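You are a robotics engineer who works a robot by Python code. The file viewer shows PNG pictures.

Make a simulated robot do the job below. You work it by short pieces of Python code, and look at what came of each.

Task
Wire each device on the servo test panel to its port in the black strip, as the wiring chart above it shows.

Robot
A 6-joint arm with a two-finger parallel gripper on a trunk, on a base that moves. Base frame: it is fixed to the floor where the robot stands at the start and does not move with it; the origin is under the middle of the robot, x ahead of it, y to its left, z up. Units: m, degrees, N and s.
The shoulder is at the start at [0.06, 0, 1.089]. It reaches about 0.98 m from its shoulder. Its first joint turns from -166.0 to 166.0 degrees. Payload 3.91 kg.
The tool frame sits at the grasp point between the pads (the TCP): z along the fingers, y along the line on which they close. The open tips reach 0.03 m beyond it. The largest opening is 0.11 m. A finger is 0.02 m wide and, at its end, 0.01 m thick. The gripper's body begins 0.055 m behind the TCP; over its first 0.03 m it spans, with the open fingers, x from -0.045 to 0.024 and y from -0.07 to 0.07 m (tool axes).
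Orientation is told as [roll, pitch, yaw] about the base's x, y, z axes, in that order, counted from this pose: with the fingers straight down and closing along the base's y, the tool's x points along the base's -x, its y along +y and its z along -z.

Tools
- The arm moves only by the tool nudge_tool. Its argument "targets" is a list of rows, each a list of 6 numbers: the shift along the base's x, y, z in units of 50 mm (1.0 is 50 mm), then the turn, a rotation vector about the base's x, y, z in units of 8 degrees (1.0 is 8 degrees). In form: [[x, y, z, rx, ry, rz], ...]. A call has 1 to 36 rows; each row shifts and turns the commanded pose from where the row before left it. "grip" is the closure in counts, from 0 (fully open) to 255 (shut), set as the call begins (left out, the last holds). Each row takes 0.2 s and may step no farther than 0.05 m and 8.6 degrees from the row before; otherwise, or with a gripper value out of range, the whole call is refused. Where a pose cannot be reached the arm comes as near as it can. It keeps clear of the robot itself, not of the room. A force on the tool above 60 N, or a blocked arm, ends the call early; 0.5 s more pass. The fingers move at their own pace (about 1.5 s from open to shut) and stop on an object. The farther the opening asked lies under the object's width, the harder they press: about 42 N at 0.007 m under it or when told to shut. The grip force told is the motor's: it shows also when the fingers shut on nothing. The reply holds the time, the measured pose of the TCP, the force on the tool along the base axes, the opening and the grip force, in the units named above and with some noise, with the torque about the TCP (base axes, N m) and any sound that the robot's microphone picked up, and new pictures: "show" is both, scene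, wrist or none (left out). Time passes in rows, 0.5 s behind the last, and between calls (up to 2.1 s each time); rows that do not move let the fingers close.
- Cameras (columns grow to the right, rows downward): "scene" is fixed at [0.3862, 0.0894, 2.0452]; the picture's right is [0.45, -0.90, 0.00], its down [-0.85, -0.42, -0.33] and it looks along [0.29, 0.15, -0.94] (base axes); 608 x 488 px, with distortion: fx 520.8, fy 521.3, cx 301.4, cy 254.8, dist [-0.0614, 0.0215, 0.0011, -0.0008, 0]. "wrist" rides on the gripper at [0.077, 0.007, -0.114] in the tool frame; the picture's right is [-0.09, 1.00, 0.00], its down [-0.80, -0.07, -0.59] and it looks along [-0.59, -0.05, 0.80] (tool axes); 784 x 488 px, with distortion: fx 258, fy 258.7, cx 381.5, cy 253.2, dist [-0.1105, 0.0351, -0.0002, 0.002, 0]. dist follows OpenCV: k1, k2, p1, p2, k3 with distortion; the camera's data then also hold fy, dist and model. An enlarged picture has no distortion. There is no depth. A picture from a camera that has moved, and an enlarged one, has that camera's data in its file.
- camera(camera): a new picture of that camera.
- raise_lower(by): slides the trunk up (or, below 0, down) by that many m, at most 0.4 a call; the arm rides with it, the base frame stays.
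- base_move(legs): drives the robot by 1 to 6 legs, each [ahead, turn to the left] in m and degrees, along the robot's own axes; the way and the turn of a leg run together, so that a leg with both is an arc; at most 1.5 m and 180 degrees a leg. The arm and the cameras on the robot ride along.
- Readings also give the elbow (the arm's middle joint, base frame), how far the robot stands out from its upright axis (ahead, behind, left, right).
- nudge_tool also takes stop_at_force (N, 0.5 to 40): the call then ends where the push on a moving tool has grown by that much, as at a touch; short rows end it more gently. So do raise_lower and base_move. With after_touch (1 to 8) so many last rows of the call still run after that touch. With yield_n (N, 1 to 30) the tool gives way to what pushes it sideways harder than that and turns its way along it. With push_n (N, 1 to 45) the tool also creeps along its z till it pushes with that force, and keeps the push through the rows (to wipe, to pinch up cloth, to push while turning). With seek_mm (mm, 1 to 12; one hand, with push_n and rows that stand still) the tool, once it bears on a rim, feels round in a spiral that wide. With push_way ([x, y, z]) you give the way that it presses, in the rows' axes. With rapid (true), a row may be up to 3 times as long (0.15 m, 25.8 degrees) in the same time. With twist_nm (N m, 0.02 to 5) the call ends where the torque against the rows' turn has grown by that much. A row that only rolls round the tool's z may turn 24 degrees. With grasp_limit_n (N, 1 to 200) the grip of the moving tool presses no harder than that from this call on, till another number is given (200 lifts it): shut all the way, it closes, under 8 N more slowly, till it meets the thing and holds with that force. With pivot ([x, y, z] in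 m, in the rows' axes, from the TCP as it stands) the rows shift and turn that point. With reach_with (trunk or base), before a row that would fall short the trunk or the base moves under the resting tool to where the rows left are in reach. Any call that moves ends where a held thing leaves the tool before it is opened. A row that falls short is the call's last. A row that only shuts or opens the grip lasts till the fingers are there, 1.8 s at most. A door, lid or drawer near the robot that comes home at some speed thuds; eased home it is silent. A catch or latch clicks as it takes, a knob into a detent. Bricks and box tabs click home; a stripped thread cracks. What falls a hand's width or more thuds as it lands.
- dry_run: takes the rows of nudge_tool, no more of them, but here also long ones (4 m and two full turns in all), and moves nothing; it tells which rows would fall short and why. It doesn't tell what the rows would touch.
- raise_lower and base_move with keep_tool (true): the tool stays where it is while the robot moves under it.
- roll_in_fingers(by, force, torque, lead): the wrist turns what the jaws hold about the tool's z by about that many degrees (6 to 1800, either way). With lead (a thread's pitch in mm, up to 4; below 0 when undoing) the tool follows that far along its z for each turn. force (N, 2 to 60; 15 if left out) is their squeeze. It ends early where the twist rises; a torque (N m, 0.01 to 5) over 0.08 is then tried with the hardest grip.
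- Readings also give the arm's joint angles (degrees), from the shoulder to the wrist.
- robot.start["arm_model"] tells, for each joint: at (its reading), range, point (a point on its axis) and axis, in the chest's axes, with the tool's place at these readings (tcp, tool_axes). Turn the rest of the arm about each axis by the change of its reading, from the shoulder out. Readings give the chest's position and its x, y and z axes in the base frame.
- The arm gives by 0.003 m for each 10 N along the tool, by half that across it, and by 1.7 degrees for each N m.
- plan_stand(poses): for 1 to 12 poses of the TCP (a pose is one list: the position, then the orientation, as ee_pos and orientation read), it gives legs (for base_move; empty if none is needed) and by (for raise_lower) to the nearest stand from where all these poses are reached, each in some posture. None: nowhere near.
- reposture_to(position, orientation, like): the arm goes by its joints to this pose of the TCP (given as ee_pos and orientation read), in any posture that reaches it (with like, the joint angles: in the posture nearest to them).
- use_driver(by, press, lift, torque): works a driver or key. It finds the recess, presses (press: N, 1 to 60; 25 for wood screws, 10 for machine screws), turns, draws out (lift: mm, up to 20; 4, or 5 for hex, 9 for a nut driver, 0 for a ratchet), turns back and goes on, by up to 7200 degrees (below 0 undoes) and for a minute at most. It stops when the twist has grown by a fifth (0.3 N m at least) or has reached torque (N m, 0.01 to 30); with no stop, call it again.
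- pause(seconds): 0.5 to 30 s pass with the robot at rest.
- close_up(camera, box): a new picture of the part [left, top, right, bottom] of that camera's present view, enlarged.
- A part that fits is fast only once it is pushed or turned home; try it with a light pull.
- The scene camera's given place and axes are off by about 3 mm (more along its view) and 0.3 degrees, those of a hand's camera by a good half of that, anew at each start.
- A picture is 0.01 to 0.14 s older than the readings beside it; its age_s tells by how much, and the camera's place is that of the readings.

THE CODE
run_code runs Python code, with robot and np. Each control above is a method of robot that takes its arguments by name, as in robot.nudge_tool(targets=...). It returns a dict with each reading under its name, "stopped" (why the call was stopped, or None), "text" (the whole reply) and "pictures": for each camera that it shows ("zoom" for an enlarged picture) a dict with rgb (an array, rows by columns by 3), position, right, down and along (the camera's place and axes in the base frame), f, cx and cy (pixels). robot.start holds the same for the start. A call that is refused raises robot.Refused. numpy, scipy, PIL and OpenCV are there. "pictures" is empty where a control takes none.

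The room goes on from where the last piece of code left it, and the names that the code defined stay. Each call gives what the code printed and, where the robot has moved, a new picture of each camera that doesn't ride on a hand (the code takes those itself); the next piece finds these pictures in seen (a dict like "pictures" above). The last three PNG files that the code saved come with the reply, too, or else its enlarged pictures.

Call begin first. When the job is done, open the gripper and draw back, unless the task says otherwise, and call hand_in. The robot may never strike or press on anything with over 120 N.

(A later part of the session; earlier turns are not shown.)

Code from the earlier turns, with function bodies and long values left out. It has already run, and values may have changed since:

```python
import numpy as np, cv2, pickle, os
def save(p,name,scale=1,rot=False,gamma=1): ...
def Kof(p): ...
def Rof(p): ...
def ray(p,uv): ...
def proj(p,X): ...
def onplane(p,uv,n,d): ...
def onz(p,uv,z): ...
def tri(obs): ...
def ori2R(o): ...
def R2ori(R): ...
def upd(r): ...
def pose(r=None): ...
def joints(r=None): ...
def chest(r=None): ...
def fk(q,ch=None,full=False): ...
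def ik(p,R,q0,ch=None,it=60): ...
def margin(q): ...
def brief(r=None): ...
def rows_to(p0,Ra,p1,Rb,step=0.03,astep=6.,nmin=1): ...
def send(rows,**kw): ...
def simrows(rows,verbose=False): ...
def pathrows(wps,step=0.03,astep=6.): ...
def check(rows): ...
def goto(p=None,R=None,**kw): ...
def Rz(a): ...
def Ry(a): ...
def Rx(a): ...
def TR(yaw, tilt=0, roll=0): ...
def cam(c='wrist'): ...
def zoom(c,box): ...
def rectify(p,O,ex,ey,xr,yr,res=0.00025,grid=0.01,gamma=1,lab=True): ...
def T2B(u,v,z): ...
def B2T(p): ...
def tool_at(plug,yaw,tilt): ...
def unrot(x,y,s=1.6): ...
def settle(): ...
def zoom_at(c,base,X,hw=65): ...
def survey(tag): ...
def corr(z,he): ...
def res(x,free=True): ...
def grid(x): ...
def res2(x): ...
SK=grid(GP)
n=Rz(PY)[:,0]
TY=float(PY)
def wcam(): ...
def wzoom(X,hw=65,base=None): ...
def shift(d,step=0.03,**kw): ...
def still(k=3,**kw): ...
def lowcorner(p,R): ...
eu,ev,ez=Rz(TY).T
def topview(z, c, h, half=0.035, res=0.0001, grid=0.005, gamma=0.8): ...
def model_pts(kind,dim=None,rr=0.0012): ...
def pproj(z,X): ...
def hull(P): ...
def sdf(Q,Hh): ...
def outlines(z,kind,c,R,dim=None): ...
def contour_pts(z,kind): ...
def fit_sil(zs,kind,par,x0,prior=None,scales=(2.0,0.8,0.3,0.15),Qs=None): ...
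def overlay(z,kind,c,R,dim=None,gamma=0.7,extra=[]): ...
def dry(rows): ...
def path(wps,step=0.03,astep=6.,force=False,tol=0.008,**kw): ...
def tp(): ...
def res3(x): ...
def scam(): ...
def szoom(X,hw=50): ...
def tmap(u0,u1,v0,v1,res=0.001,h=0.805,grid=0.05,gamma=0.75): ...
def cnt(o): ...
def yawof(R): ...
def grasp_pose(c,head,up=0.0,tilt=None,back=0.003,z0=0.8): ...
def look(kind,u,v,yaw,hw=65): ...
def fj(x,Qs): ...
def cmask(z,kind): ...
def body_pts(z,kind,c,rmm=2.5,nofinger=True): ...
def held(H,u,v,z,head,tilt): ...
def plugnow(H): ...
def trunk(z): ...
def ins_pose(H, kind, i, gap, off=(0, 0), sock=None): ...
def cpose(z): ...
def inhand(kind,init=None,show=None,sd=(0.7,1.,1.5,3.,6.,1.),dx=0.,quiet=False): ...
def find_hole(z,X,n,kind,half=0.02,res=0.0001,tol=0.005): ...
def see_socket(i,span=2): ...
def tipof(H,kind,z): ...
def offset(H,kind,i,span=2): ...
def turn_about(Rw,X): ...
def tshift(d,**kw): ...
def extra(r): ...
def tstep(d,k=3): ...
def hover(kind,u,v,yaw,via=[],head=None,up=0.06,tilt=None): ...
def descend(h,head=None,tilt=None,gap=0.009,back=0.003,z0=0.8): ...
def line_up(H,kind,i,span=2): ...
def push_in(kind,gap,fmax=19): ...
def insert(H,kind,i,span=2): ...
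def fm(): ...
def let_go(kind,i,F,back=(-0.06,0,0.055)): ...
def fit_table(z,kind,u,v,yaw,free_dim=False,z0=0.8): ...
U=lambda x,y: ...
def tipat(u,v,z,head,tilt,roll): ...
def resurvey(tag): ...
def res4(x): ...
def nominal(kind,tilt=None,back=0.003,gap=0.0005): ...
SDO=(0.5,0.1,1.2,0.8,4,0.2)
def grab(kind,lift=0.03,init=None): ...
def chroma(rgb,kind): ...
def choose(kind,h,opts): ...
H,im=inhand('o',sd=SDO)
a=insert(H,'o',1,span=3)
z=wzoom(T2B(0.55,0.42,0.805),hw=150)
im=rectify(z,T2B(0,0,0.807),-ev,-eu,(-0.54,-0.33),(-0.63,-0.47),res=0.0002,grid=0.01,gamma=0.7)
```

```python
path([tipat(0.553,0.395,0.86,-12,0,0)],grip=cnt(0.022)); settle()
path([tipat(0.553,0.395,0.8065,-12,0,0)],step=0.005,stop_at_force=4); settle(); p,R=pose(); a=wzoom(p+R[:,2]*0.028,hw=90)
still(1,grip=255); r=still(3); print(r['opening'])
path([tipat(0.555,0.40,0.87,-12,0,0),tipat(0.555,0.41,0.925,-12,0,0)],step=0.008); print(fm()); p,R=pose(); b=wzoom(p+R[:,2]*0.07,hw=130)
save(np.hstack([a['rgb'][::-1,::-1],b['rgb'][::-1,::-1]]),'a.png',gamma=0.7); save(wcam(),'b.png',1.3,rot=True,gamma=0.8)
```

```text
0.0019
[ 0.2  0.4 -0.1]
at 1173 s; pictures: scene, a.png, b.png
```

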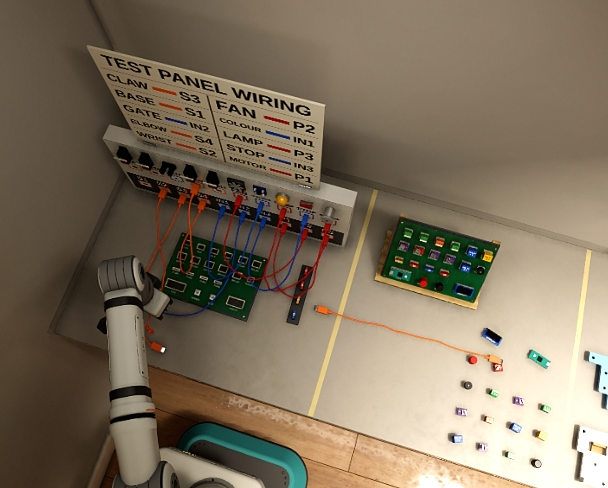

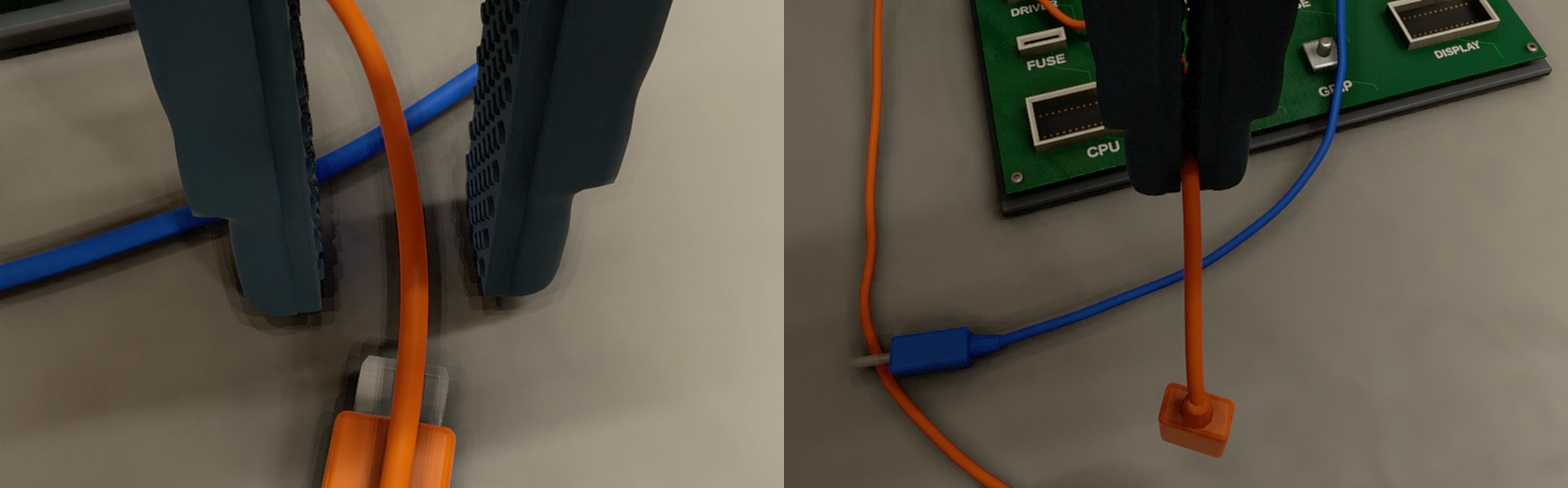

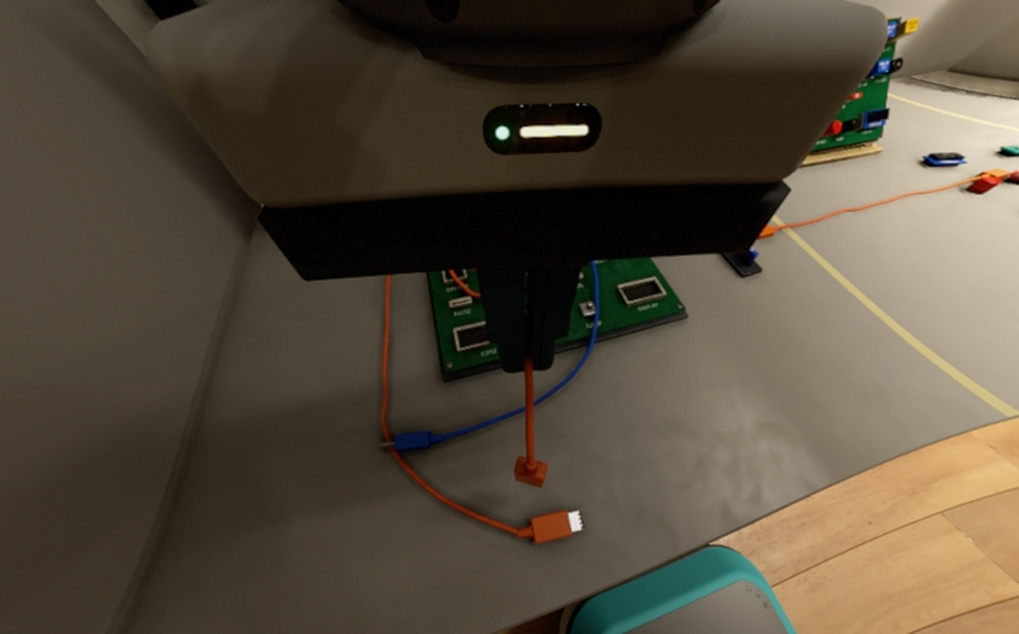

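```python
path([tipat(0.58,0.50,0.925,-45,-5,0),tipat(0.585,0.568,0.905,-70,-10,0)],step=0.012,astep=4); robot.pause(seconds=2); print(fm())
p,R=pose(); a=wzoom(p+R[:,2]*0.07,hw=130)
path([tipat(0.586,0.566,0.888,-70,-10,0),tipat(0.595,0.54,0.858,-70,-7,0),tipat(0.604,0.515,0.83,-70,-3,0),tipat(0.610,0.498,0.812,-70,0,0)],step=0.007,astep=3); print(fm())
b=wcam()
save(np.hstack([a['rgb'][::-1,::-1],b['rgb'][::-1,::-1]]),'a.png',gamma=0.7); save(tmap(0.45,0.75,0.4,0.7,res=0.0005),'b.png')
```

```text
[-0.2  0.1 -0.3]
[-0.1 -0.1  0.2]
at 1184 s; pictures: scene, a.png, b.png
```

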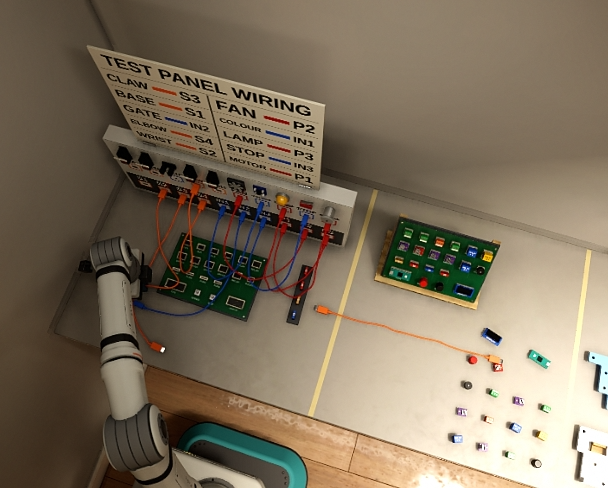

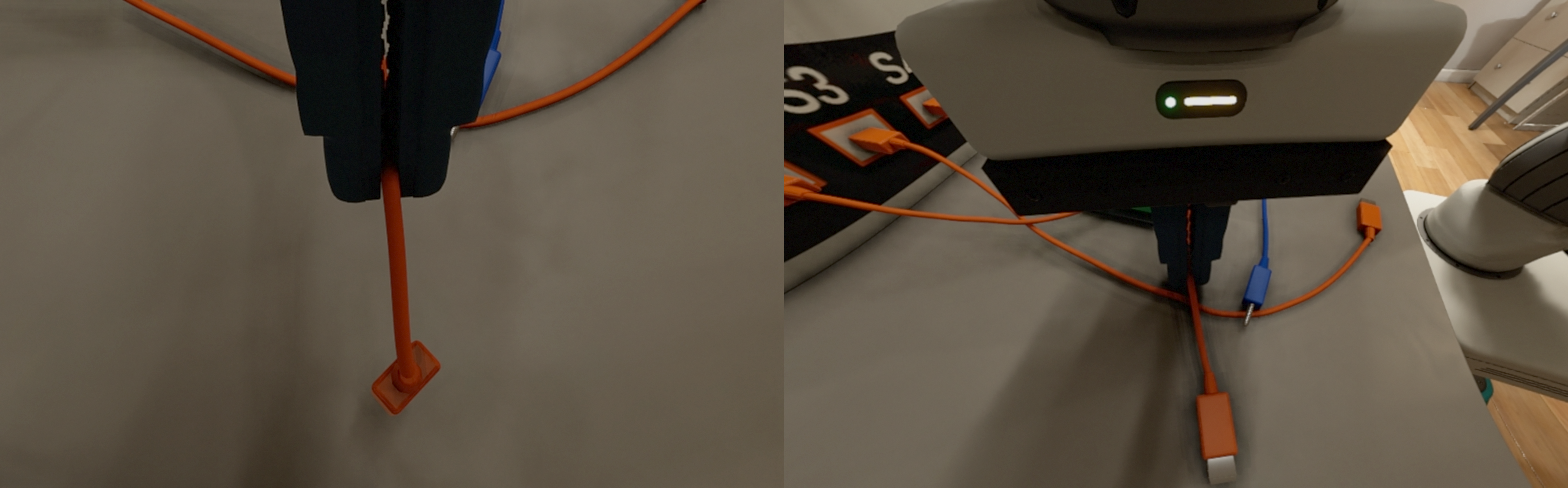

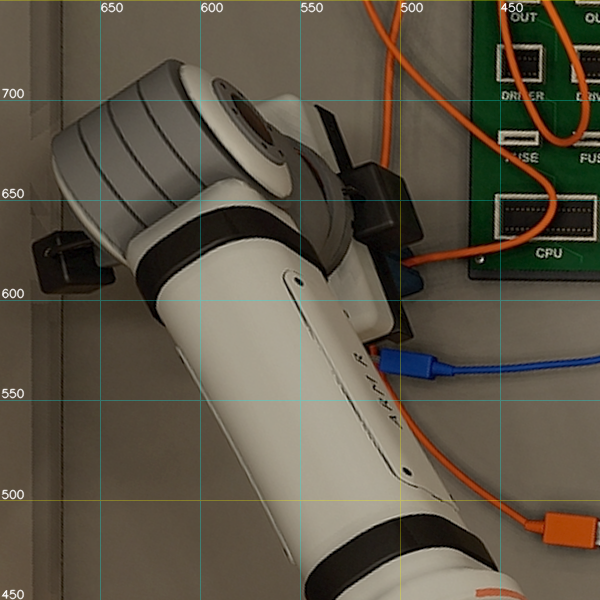

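```python
w=wcam(); c=B2T(onz(w,unrot(1217-784,425,1),0.8045)); t=B2T(onz(w,unrot(1221-784,482,1),0.8045)); yw=np.degrees(np.arctan2(t[1]-c[1],t[0]-c[0])); print(c,yw)
still(1,grip=cnt(0.014)); still(2); shift([0,0,0.10],step=0.015)
save(wcam(),'b.png',1.2,rot=True,gamma=0.7)
h=hover('o',c[0],c[1],yw,via=[(T2B(0.60,0.45,1.0),TR(TY+20,15)),(T2B(0.59,0.52,0.99),TR(TY+100,40))]); brief(); save(h['im'],'a.png')
```

```text
[0.5782 0.5729 0.8045] 106.1966911983391
plug [0.5851 0.5594 0.8045] yaw 116.3 232 0.083
t 1194.7 p [0.4789, 0.6463, 0.8876] o [0.0, -49.9, 116.1] F [0.2, -0.8, 0.0] T [0.01, 0.0, 0.04] open 0.0315 0.0 q [ -24.9   19.4   91.3   53.3   70.9 -101.3] STOP: None
   | mean force: [-0.21, 0.31, -0.18]
at 1195 s; pictures: scene, b.png, a.png
```

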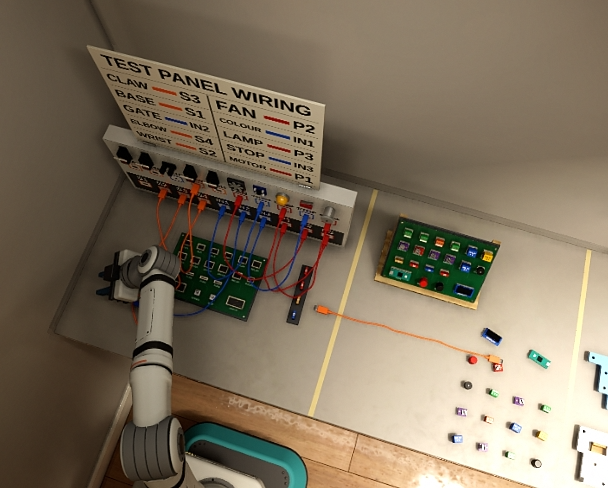

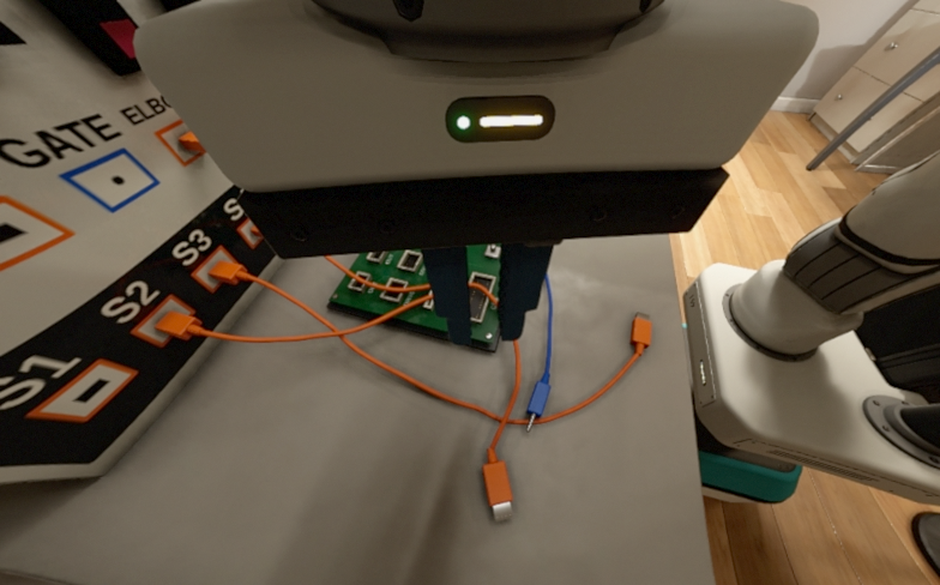

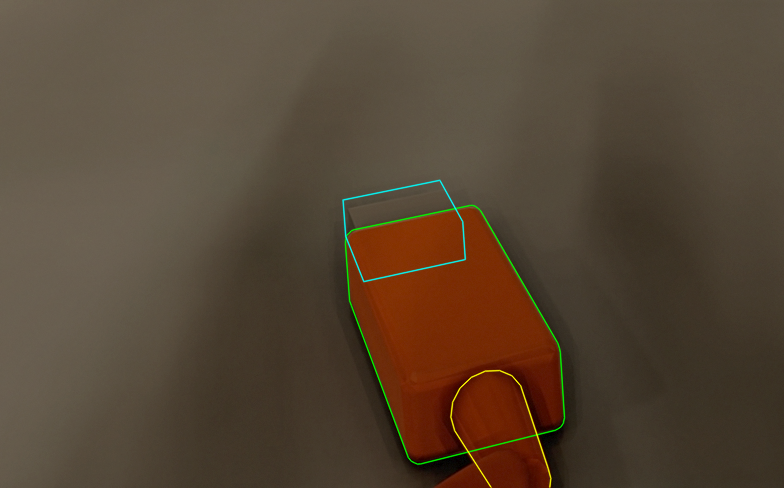

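```python
h=hover('o',0.585,0.5594,116.3); save(h['im'],'a.png')
z=wzoom(T2B(0.59,0.545,0.805),hw=150)
im=rectify(z,T2B(0,0,0.803),-ev,-eu,(-0.62,-0.46),(-0.65,-0.53),res=0.0002,grid=0.01,gamma=0.6); save(im,'b.png')
```

```text
plug [0.5835 0.5599 0.8045] yaw 116.6 200 0.115
at 1196 s; pictures: scene, a.png, b.png
```

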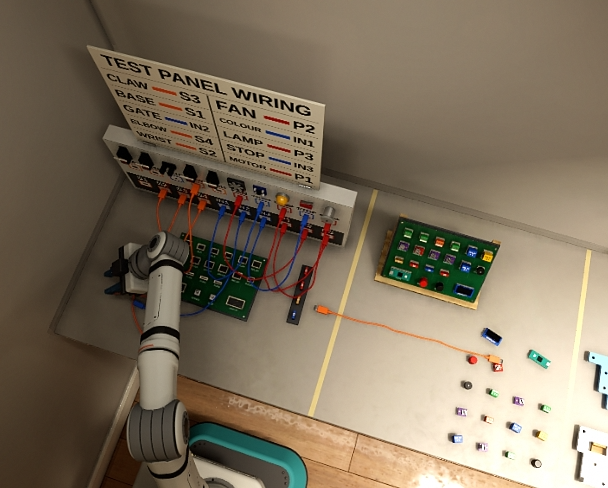

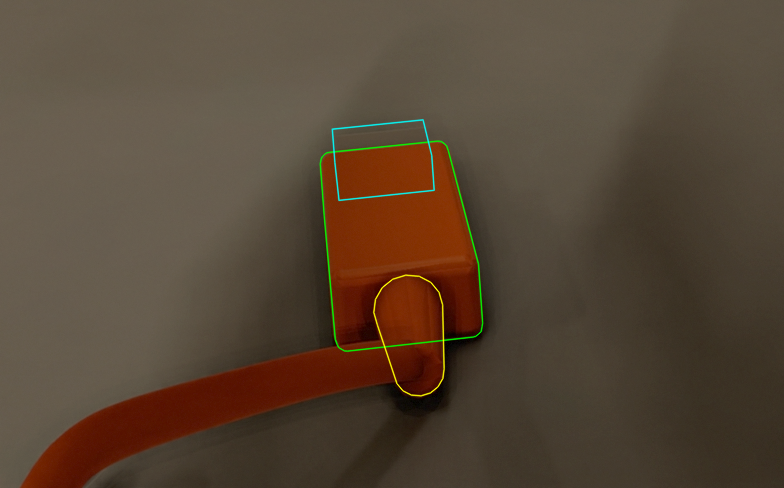

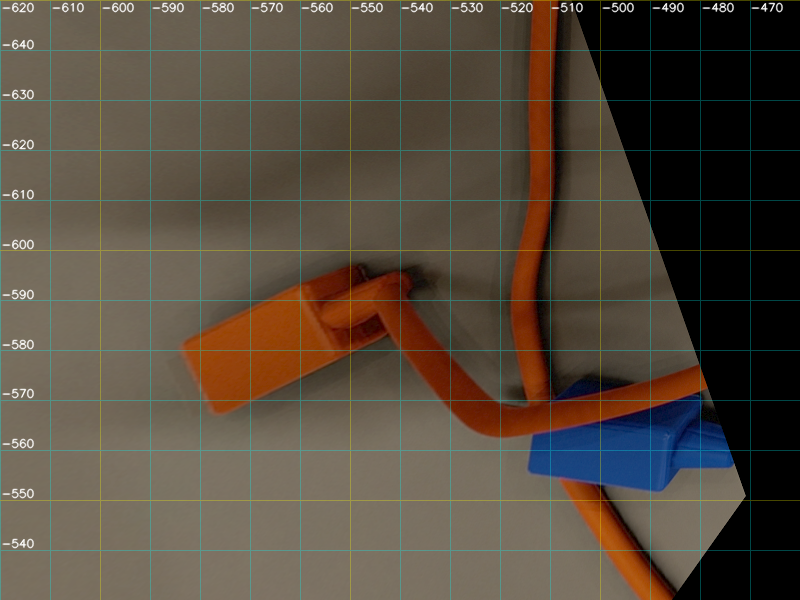

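```python
descend(h); a=wzoom(h['c'],hw=90); H,im=grab('o'); save(np.hstack([overlay(a,'o',h['c'],Rz(TY+h['yaw'])),im]),'a.png'); save(wcam(),'b.png',1.2,rot=True,gamma=0.7)
```

```text
touch at 0.7994 F [-0.31, -0.05, 0.97]
open 0.0146 F [-0.19, -0.12, 0.06]
in hand: d(mm) [0.21 0.11 0.31] rpy [-0.1 -0.1 -0.1] inl 187/229 0.062 open 0.0146 42.2
at 1205 s; pictures: scene, a.png, b.png
```

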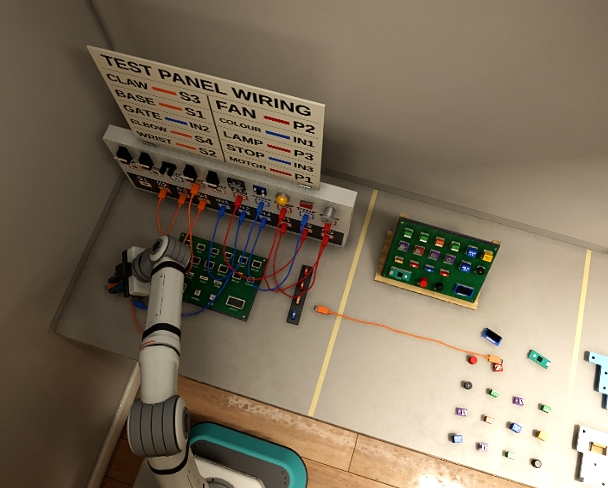

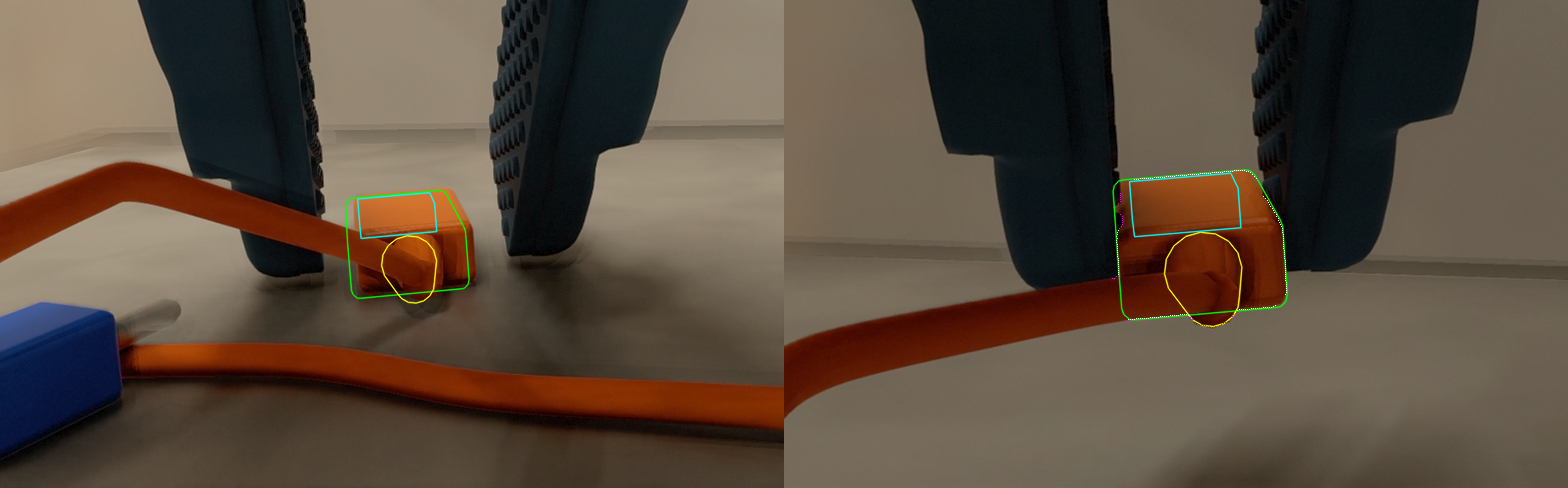

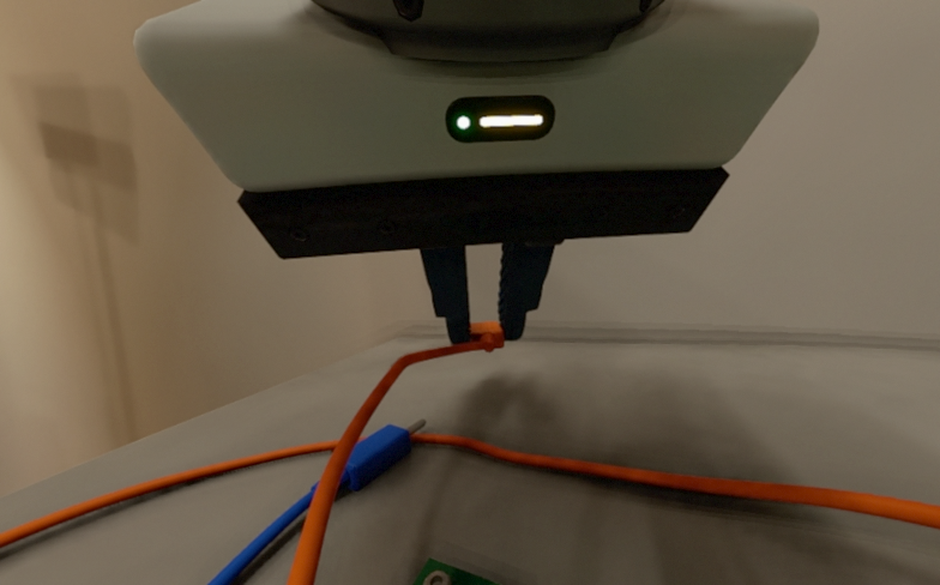

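```python
def relief(H):
    c,Rp=plugnow(H); return c-Rp[:,0]*0.023
anchor=SK[1]-n*0.036
path([held(H,0.585,0.56,0.98,116,55),held(H,0.575,0.56,1.10,125,68)],step=0.012,astep=3)
for k in range(30):
    r=relief(H); d=r-anchor; L=np.linalg.norm(d); d/=L
    F=np.mean([np.array(settle()['mean force']) for j in range(2)],0); T_=-F@d
    print('%.4f %.2f'%(L,T_),end=' | ')
    if T_>0.8 or L>0.392: break
    shift(d*(0.008 if L<0.358 else 0.002 if L<0.372 else 0.001))
p,R=pose(); save(wzoom(p+R@H[0],hw=130),'a.png',rot=True,gamma=0.7); save(wcam(),'b.png',1.2,rot=True,gamma=0.7)
```

```text
0.3368 0.12 | 0.3446 0.19 | 0.3539 0.16 | 0.3602 0.22 | 0.3631 0.07 | 0.3634 0.22 | 0.3665 0.13 | 0.3683 0.18 | 0.3698 0.27 | 0.3735 0.50 | 0.3738 -0.07 | 0.3746 0.38 | 0.3757 0.37 | 0.3767 0.31 | 0.3787 0.27 | 0.3790 0.58 | 0.3786 0.67 | 0.3803 0.51 | 0.3811 0.79 | 0.3822 0.69 | 0.3833 1.16 |
at 1242 s; pictures: scene, a.png, b.png
```

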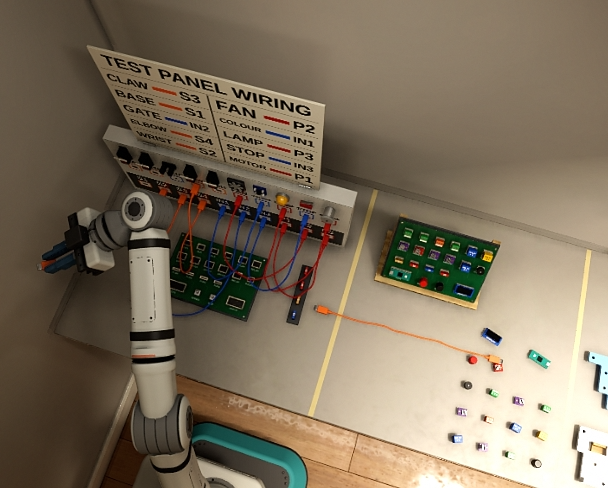

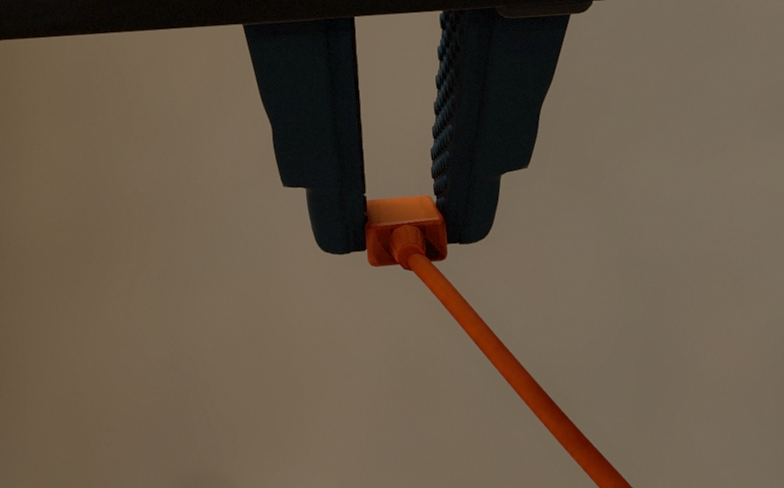

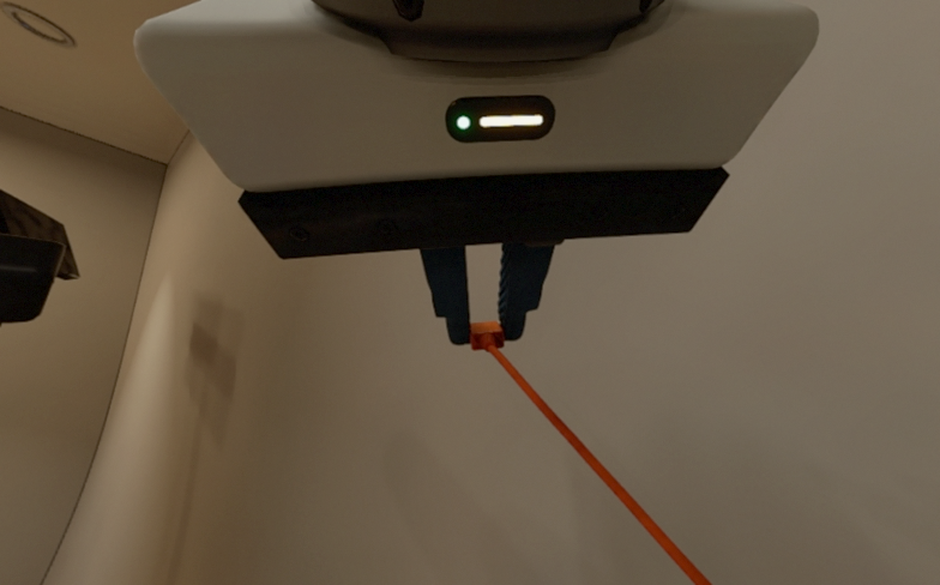

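```python
path([held(H,0.61,0.545,1.09,110,60),held(H,0.68,0.47,1.10,50,52),held(H,0.77,0.375,1.09,0,50)],step=0.012,astep=3); print(fm())
path([held(H,0.785,0.369,0.97,0,50),ins_pose(H,'o',14,0.03,(0,-0.003))],step=0.012,astep=3); print(fm())
H,im=inhand('o',sd=SDO); save(im,'b.png'); save(wcam(),'c.png',1.3,rot=True); save(zoom('scene',[120,150,290,290]),'a.png',1.3,gamma=0.8)
```

```text
[-0.1  0.2  0.1]
[ 0.1 -0.1 -0.4]
in hand: d(mm) [0.21 0.07 0.28] rpy [0.  0.1 0.1] inl 191/216 0.081 open 0.0146 41.9
at 1257 s; pictures: scene, b.png, c.png, a.png
```

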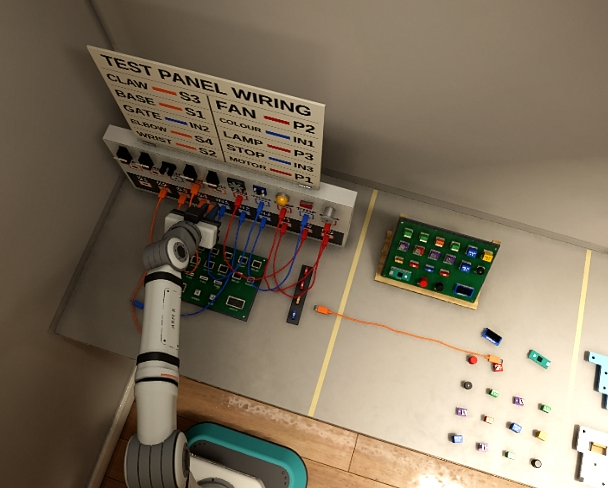

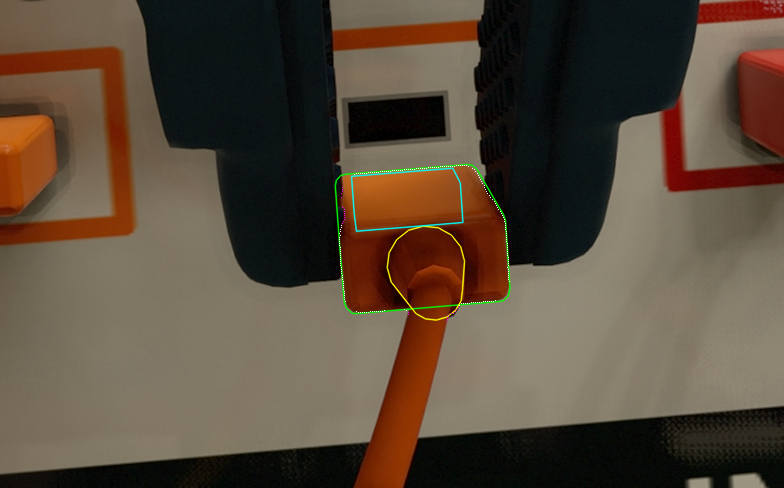

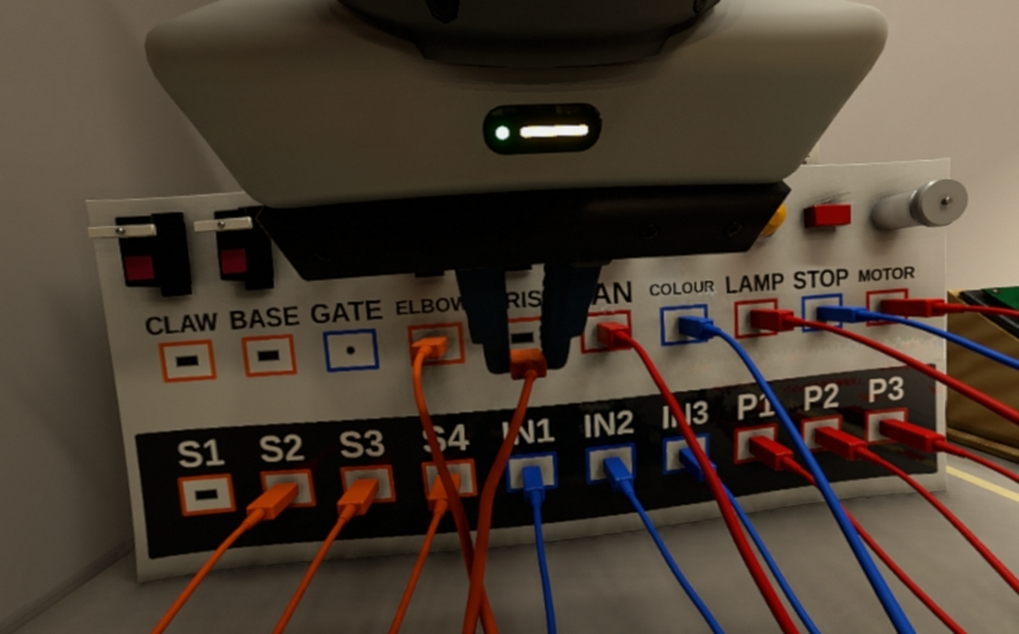

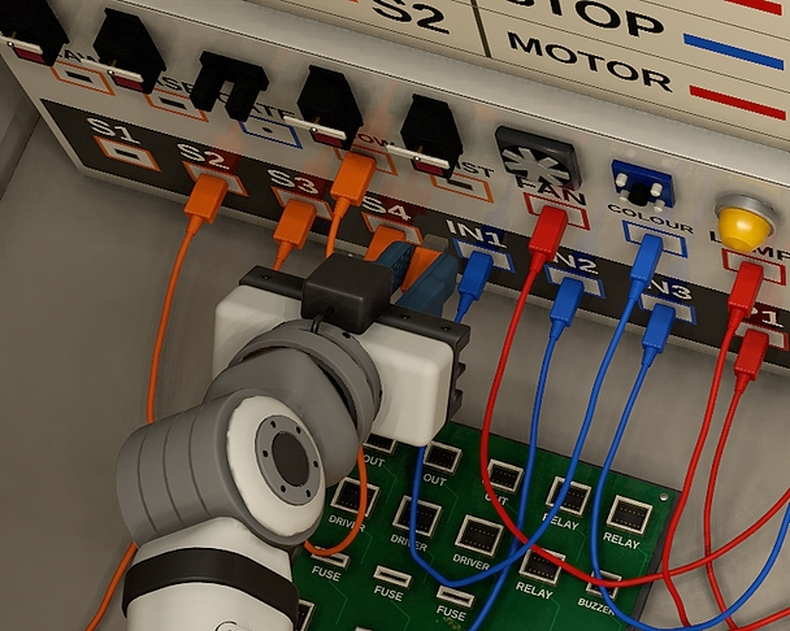

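```python
a=insert(H,'o',14,span=4)
h=hover('o',0.689,0.060,90,via=[(T2B(0.66,0.30,1.08),TR(TY+20,50)),(T2B(0.67,0.06,1.03),TR(TY+80,50))]); brief()
save(np.hstack([a,h['im']]),'a.png'); save(tmap(0.42,0.95,0.2,0.7,res=0.0007),'b.png'); save(tmap(0.64,0.78,-0.42,-0.26,res=0.0002,grid=0.01,h=0.805,gamma=1.2),'c.png')
```

```text
socket - tip (mm) [30.19 -0.98  3.68] plug rpy [-0.1  0.   0.3] [(14, [-0.22, -0.47]), (12, [-0.03, -0.53]), (11, [0.19, -0.51])]
socket - tip (mm) [11.88  0.8   0.43] plug rpy [ 0.4  0.2 -0.3] [(12, [-0.11, -0.16]), (11, [-0.24, -0.12]), (10, [-0.35, -0.13])]
socket - tip (mm) [ 3.38 -0.21  0.16] plug rpy [ 0.4  0.2 -0.3] [(12, [0.93, 0.05]), (11, [1.2, 0.09]), (10, [1.41, 0.19])]
['heard: snap']
1:0.2 3:2.7 5:5.5 7:7.4 9:10.2 11:7.9* 13:9.4 15:14.1 | F [-14.1  -1.1  -3.1] est depth 10.3 snap True
pull [ 2.1  0.4 -1.3]
plug [0.689  0.0591 0.8045] yaw 90.4 207 0.088
t 1282.5 p [0.6726, 0.1584, 0.8885] o [-0.4, -50.6, 100.3] F [0.6, 1.4, -0.4] T [-0.03, 0.0, -0.01] open 0.0315 0.1 q [  28.8   33.7   68.8   43.8  103.3 -119.3] STOP: None
   | mean force: [0.02, -0.41, 0.25]
at 1282 s; pictures: scene, a.png, b.png, c.png
```

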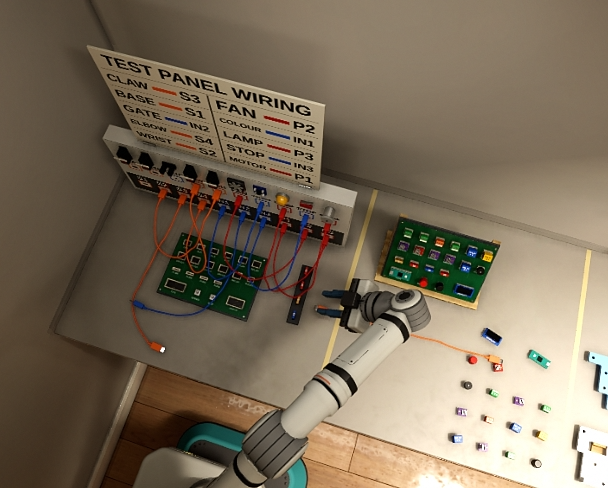

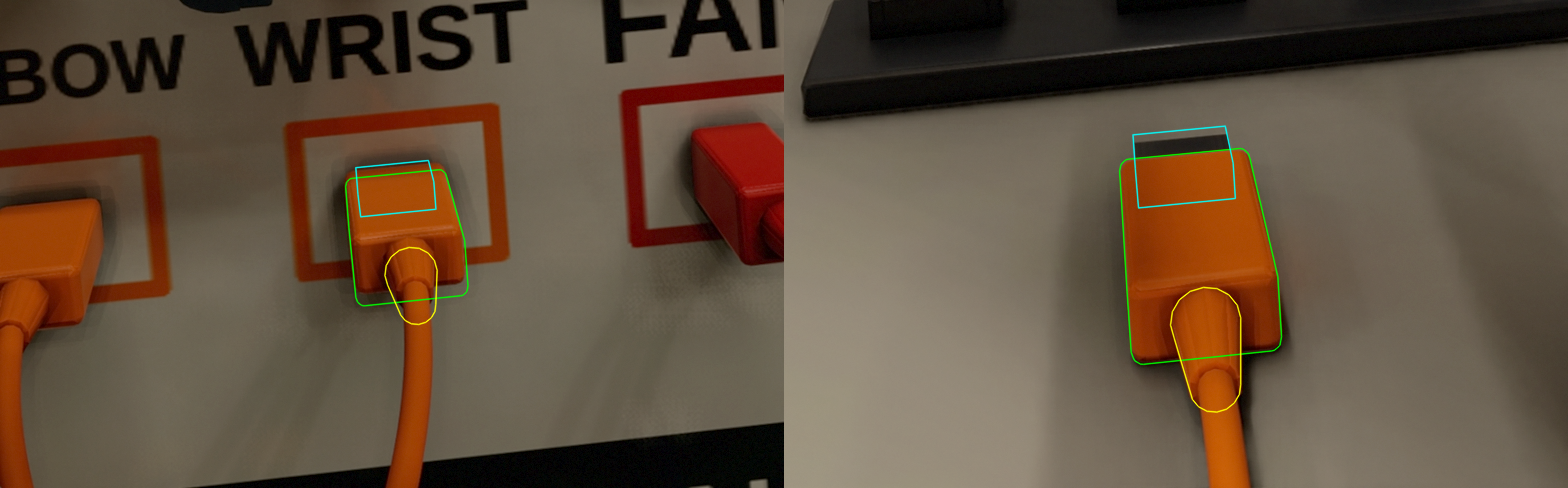

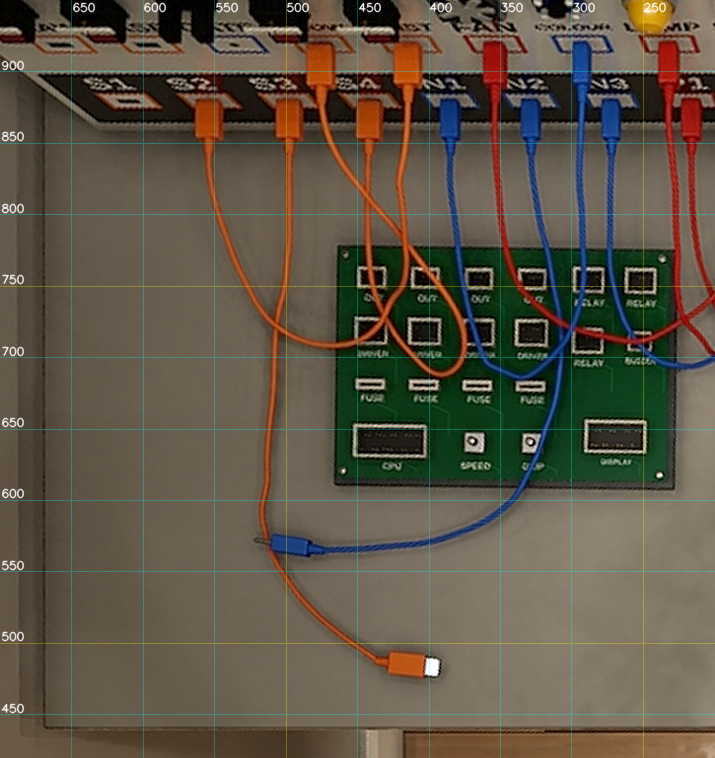

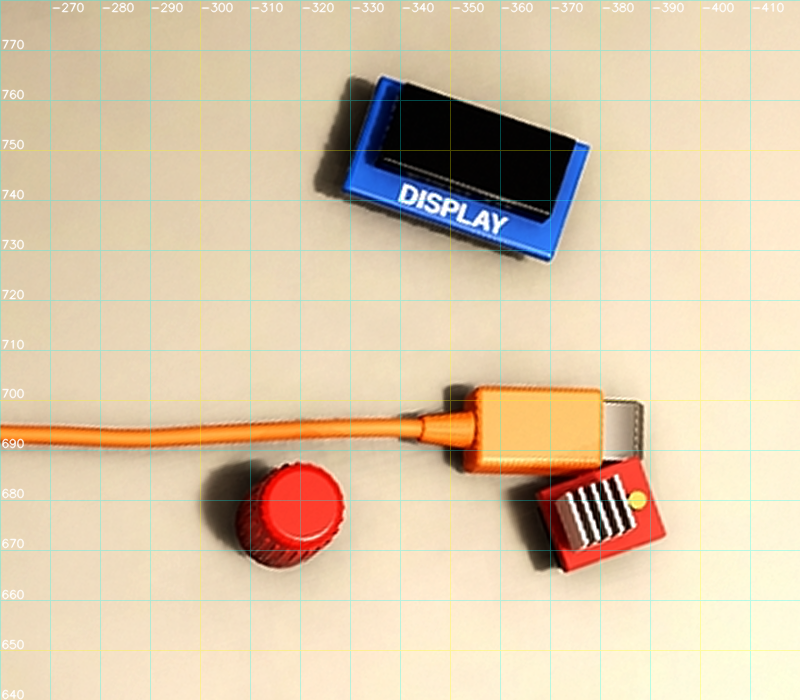

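```python
descend(h); H,im0=grab('o',lift=0.012)
path([held(H,0.72,0.05,0.835,90,50),held(H,0.755,0.04,0.86,85,50)],step=0.008,astep=3)
path([held(H,0.76,0.045,0.96,85,50)],step=0.005,astep=3)
a=tmap(0.64,0.78,-0.42,-0.24,res=0.0003,grid=0.01,gamma=1.2)
path([held(H,0.75,0.05,1.06,80,50)],step=0.006,astep=3)
b=tmap(0.64,0.78,-0.42,-0.24,res=0.0003,grid=0.01,gamma=1.2); save(np.hstack([a,b]),'a.png'); save(im0,'b.png')
```

```text
touch at 0.8009 F [-0.55, 0.2, 1.0]
open 0.0148 F [0.18, 0.38, 0.27]
in hand: d(mm) [0.23 0.07 0.47] rpy [ 0.2 -0.2 -0. ] inl 86/139 0.075 open 0.0148 42.0
[[  28.    43.9   51.1   46.6  104.5 -109.7    0. ]
 [  28.    43.9   50.3   46.7  105.  -109.1    0. ]
 [  27.9   44.    49.4   46.9  105.5 -108.5    0. ]
 [  27.9   44.1   48.5   47.   106.1 -107.8    0. ]
 [  27.9   44.2   47.6   47.2  106.6 -107.2    0. ]
 [  27.9   44.3   46.7   47.4  107.1 -106.5    0. ]
 [  27.8   44.4   45.7   47.6  107.7 -105.8    0. ]
 [  27.8   44.6   44.7   47.8  108.2 -105.1    0. ]
 [  27.8   44.8   43.6   48.   108.8 -104.4    0. ]
 [  27.7   45.    42.5   48.3  109.4 -103.6    0. ]
 [  27.7   45.2   41.3   48.5  110.  -102.8    0. ]
 [  27.7   45.4   40.1   48.8  110.6 -102.     0. ]
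 [  27.6   45.7   38.8   49.1  111.2 -101.2    0. ]
 [  27.6   46.1   37.4   49.4  111.9 -100.3    0. ]
 [  27.6   46.5   35.9   49.7  112.6  -99.4    0. ]
 [  27.5   46.9   34.3   50.1  113.3  -98.4    0. ]
 [  27.5   47.4   32.6   50.5  114.   -97.3    0. ]
 [  27.5   48.    30.7   51.   114.8  -96.2    0. ]
 [  27.5   48.7   28.6   51.5  115.7  -94.9    0. ]
 [  27.4   49.6   26.1   52.1  116.7  -93.5    0. ]
 [  27.4   50.7   23.2   52.9  117.8  -91.8    0. ]]
Traceback (most recent call last):
  File "code108", line 3, in <module>
    path([held(H,0.76,0.045,0.96,85,50)],step=0.005,astep=3)
    ~~~~^^^^^^^^^^^^^^^^^^^^^^^^^^^^^^^^^^^^^^^^^^^^^^^^^^^^
RuntimeError: path infeasible [135.9969  67.3164  21.1716 111.147   -2.7648  62.2663] 5.786076966666076e-06 2.9591699283198594
at 1294 s; pictures: scene, 2153_zoom.png, 2163_zoom.png
```

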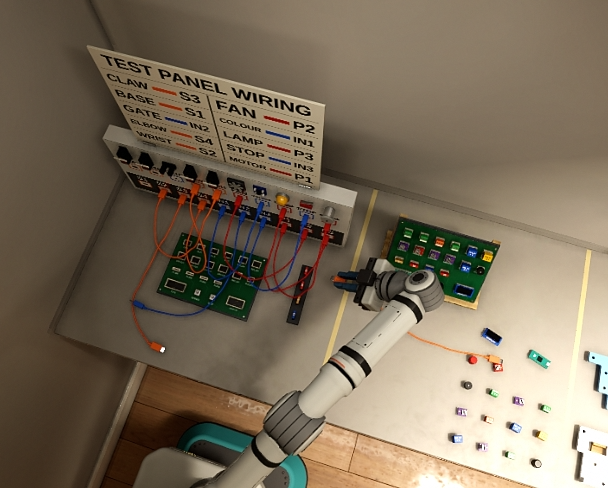

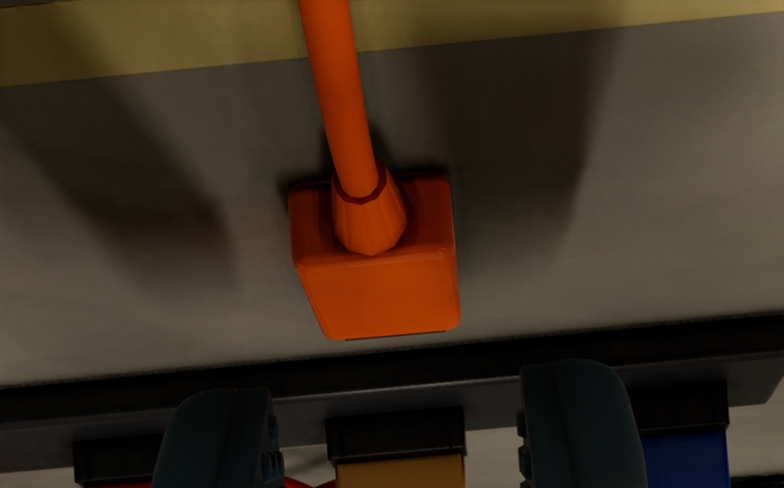

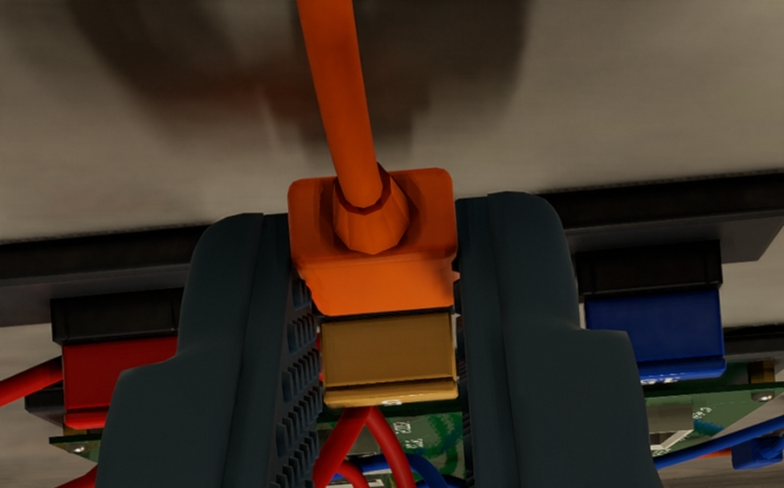

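```python
H=nominal('o'); trunk(0.88)
path([held(H,0.765,0.045,0.96,75,50)],step=0.005,astep=3)
a=tmap(0.64,0.78,-0.42,-0.24,res=0.0003,grid=0.01,gamma=1.2)
path([held(H,0.76,0.05,1.06,72,50)],step=0.006,astep=3)
b=tmap(0.64,0.78,-0.42,-0.24,res=0.0003,grid=0.01,gamma=1.2); save(np.hstack([a,b]),'a.png')
```

```text
at 1305 s; pictures: scene, a.png
```

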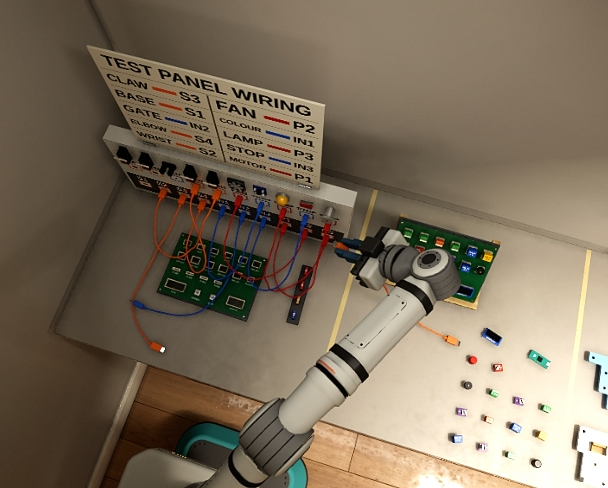

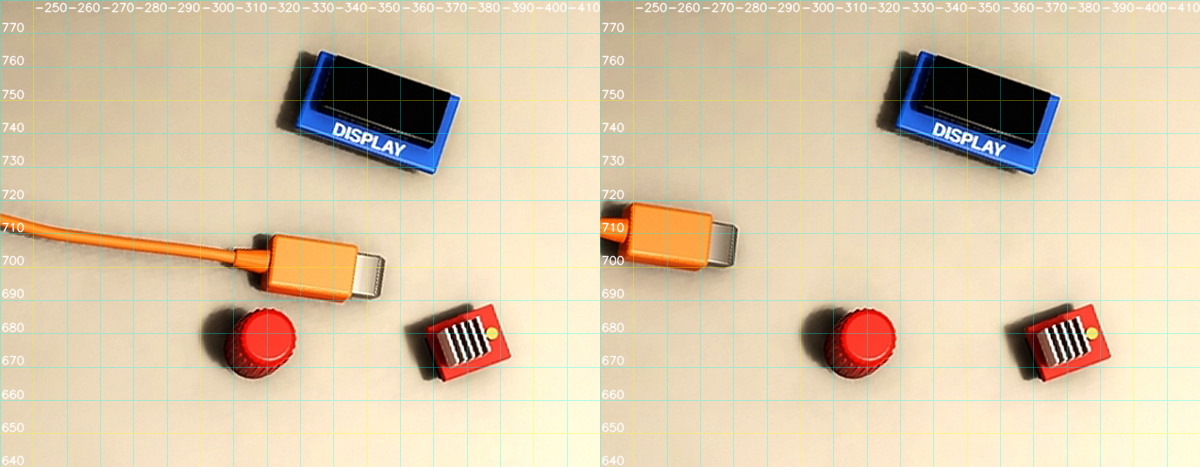

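```python
path([held(H,0.62,0.04,1.06,80,50),held(H,0.53,0.10,1.05,85,50),held(H,0.505,0.22,1.02,90,50)],step=0.012,astep=3)
a=tmap(0.42,0.9,-0.25,0.35,res=0.001)
path([held(H,0.505,0.36,1.02,90,50),held(H,0.518,0.50,1.05,90,50),held(H,0.53,0.58,1.145,85,54)],step=0.012,astep=3)
b=tmap(0.42,0.9,0.1,0.7,res=0.001); save(np.hstack([a,b]),'a.png')
```

```text
at 1319 s; pictures: scene, a.png
```

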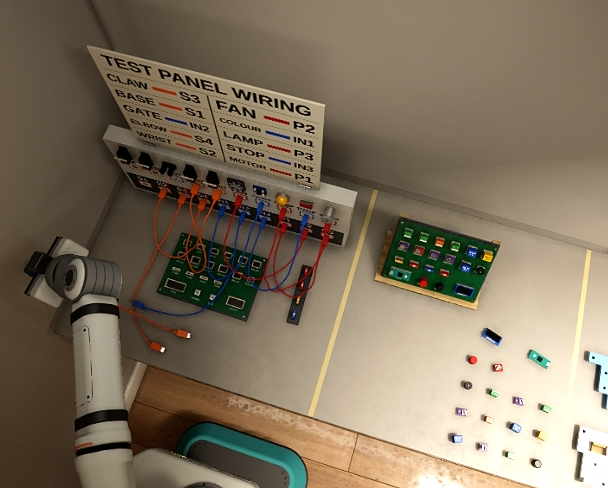

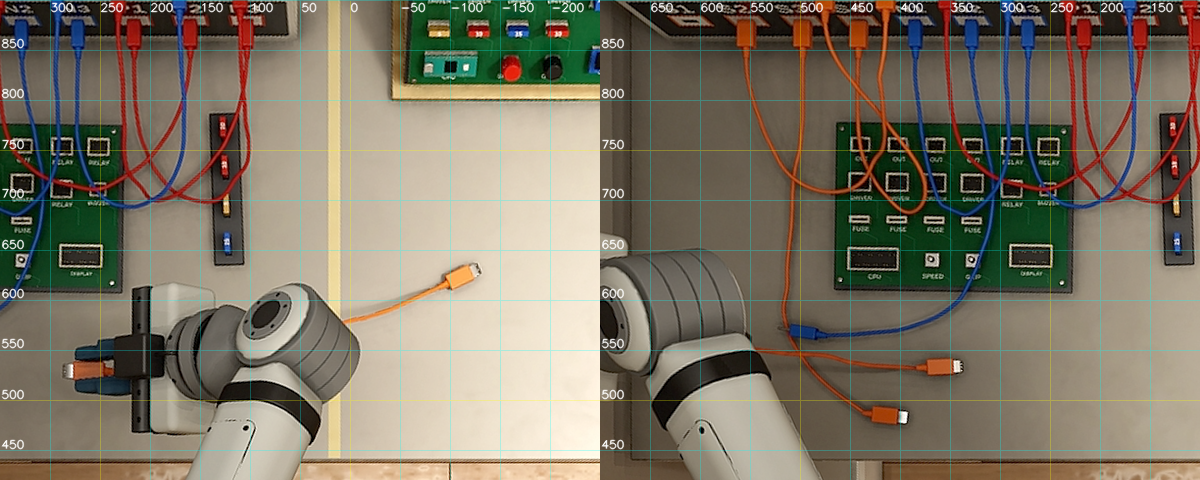

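```python
path([held(H,0.53,0.59,1.153,85,54)],step=0.004); path([held(H,0.545,0.585,1.14,80,54)],step=0.008); trunk(0.78)
path([held(H,0.66,0.585,1.06,42,50),held(H,0.77,0.586,0.94,5,50),ins_pose(H,'o',0,0.03,(0,-0.003))],step=0.015,astep=4); print(fm()); brief()
H,im=inhand('o',sd=SDO); save(im,'b.png'); save(tmap(0.42,0.9,0.1,0.7,res=0.0007),'a.png')
```

```text
[-0.1 -0.2  0.2]
t 1331.1 p [0.6747, 0.7093, 0.872] o [-0.6, -49.9, 10.4] F [0.9, -0.3, 0.3] T [-0.01, 0.02, 0.02] open 0.0148 42.0 q [-39.9  35.5  73.1 -49.   40.1  68.8] STOP: None
   | mean force: [-0.02, -0.25, 0.25]
in hand: d(mm) [0.12 0.08 0.3 ] rpy [ 0. -0.  0.] inl 137/142 0.072 open 0.0148 42.4
at 1332 s; pictures: scene, b.png, a.png
```

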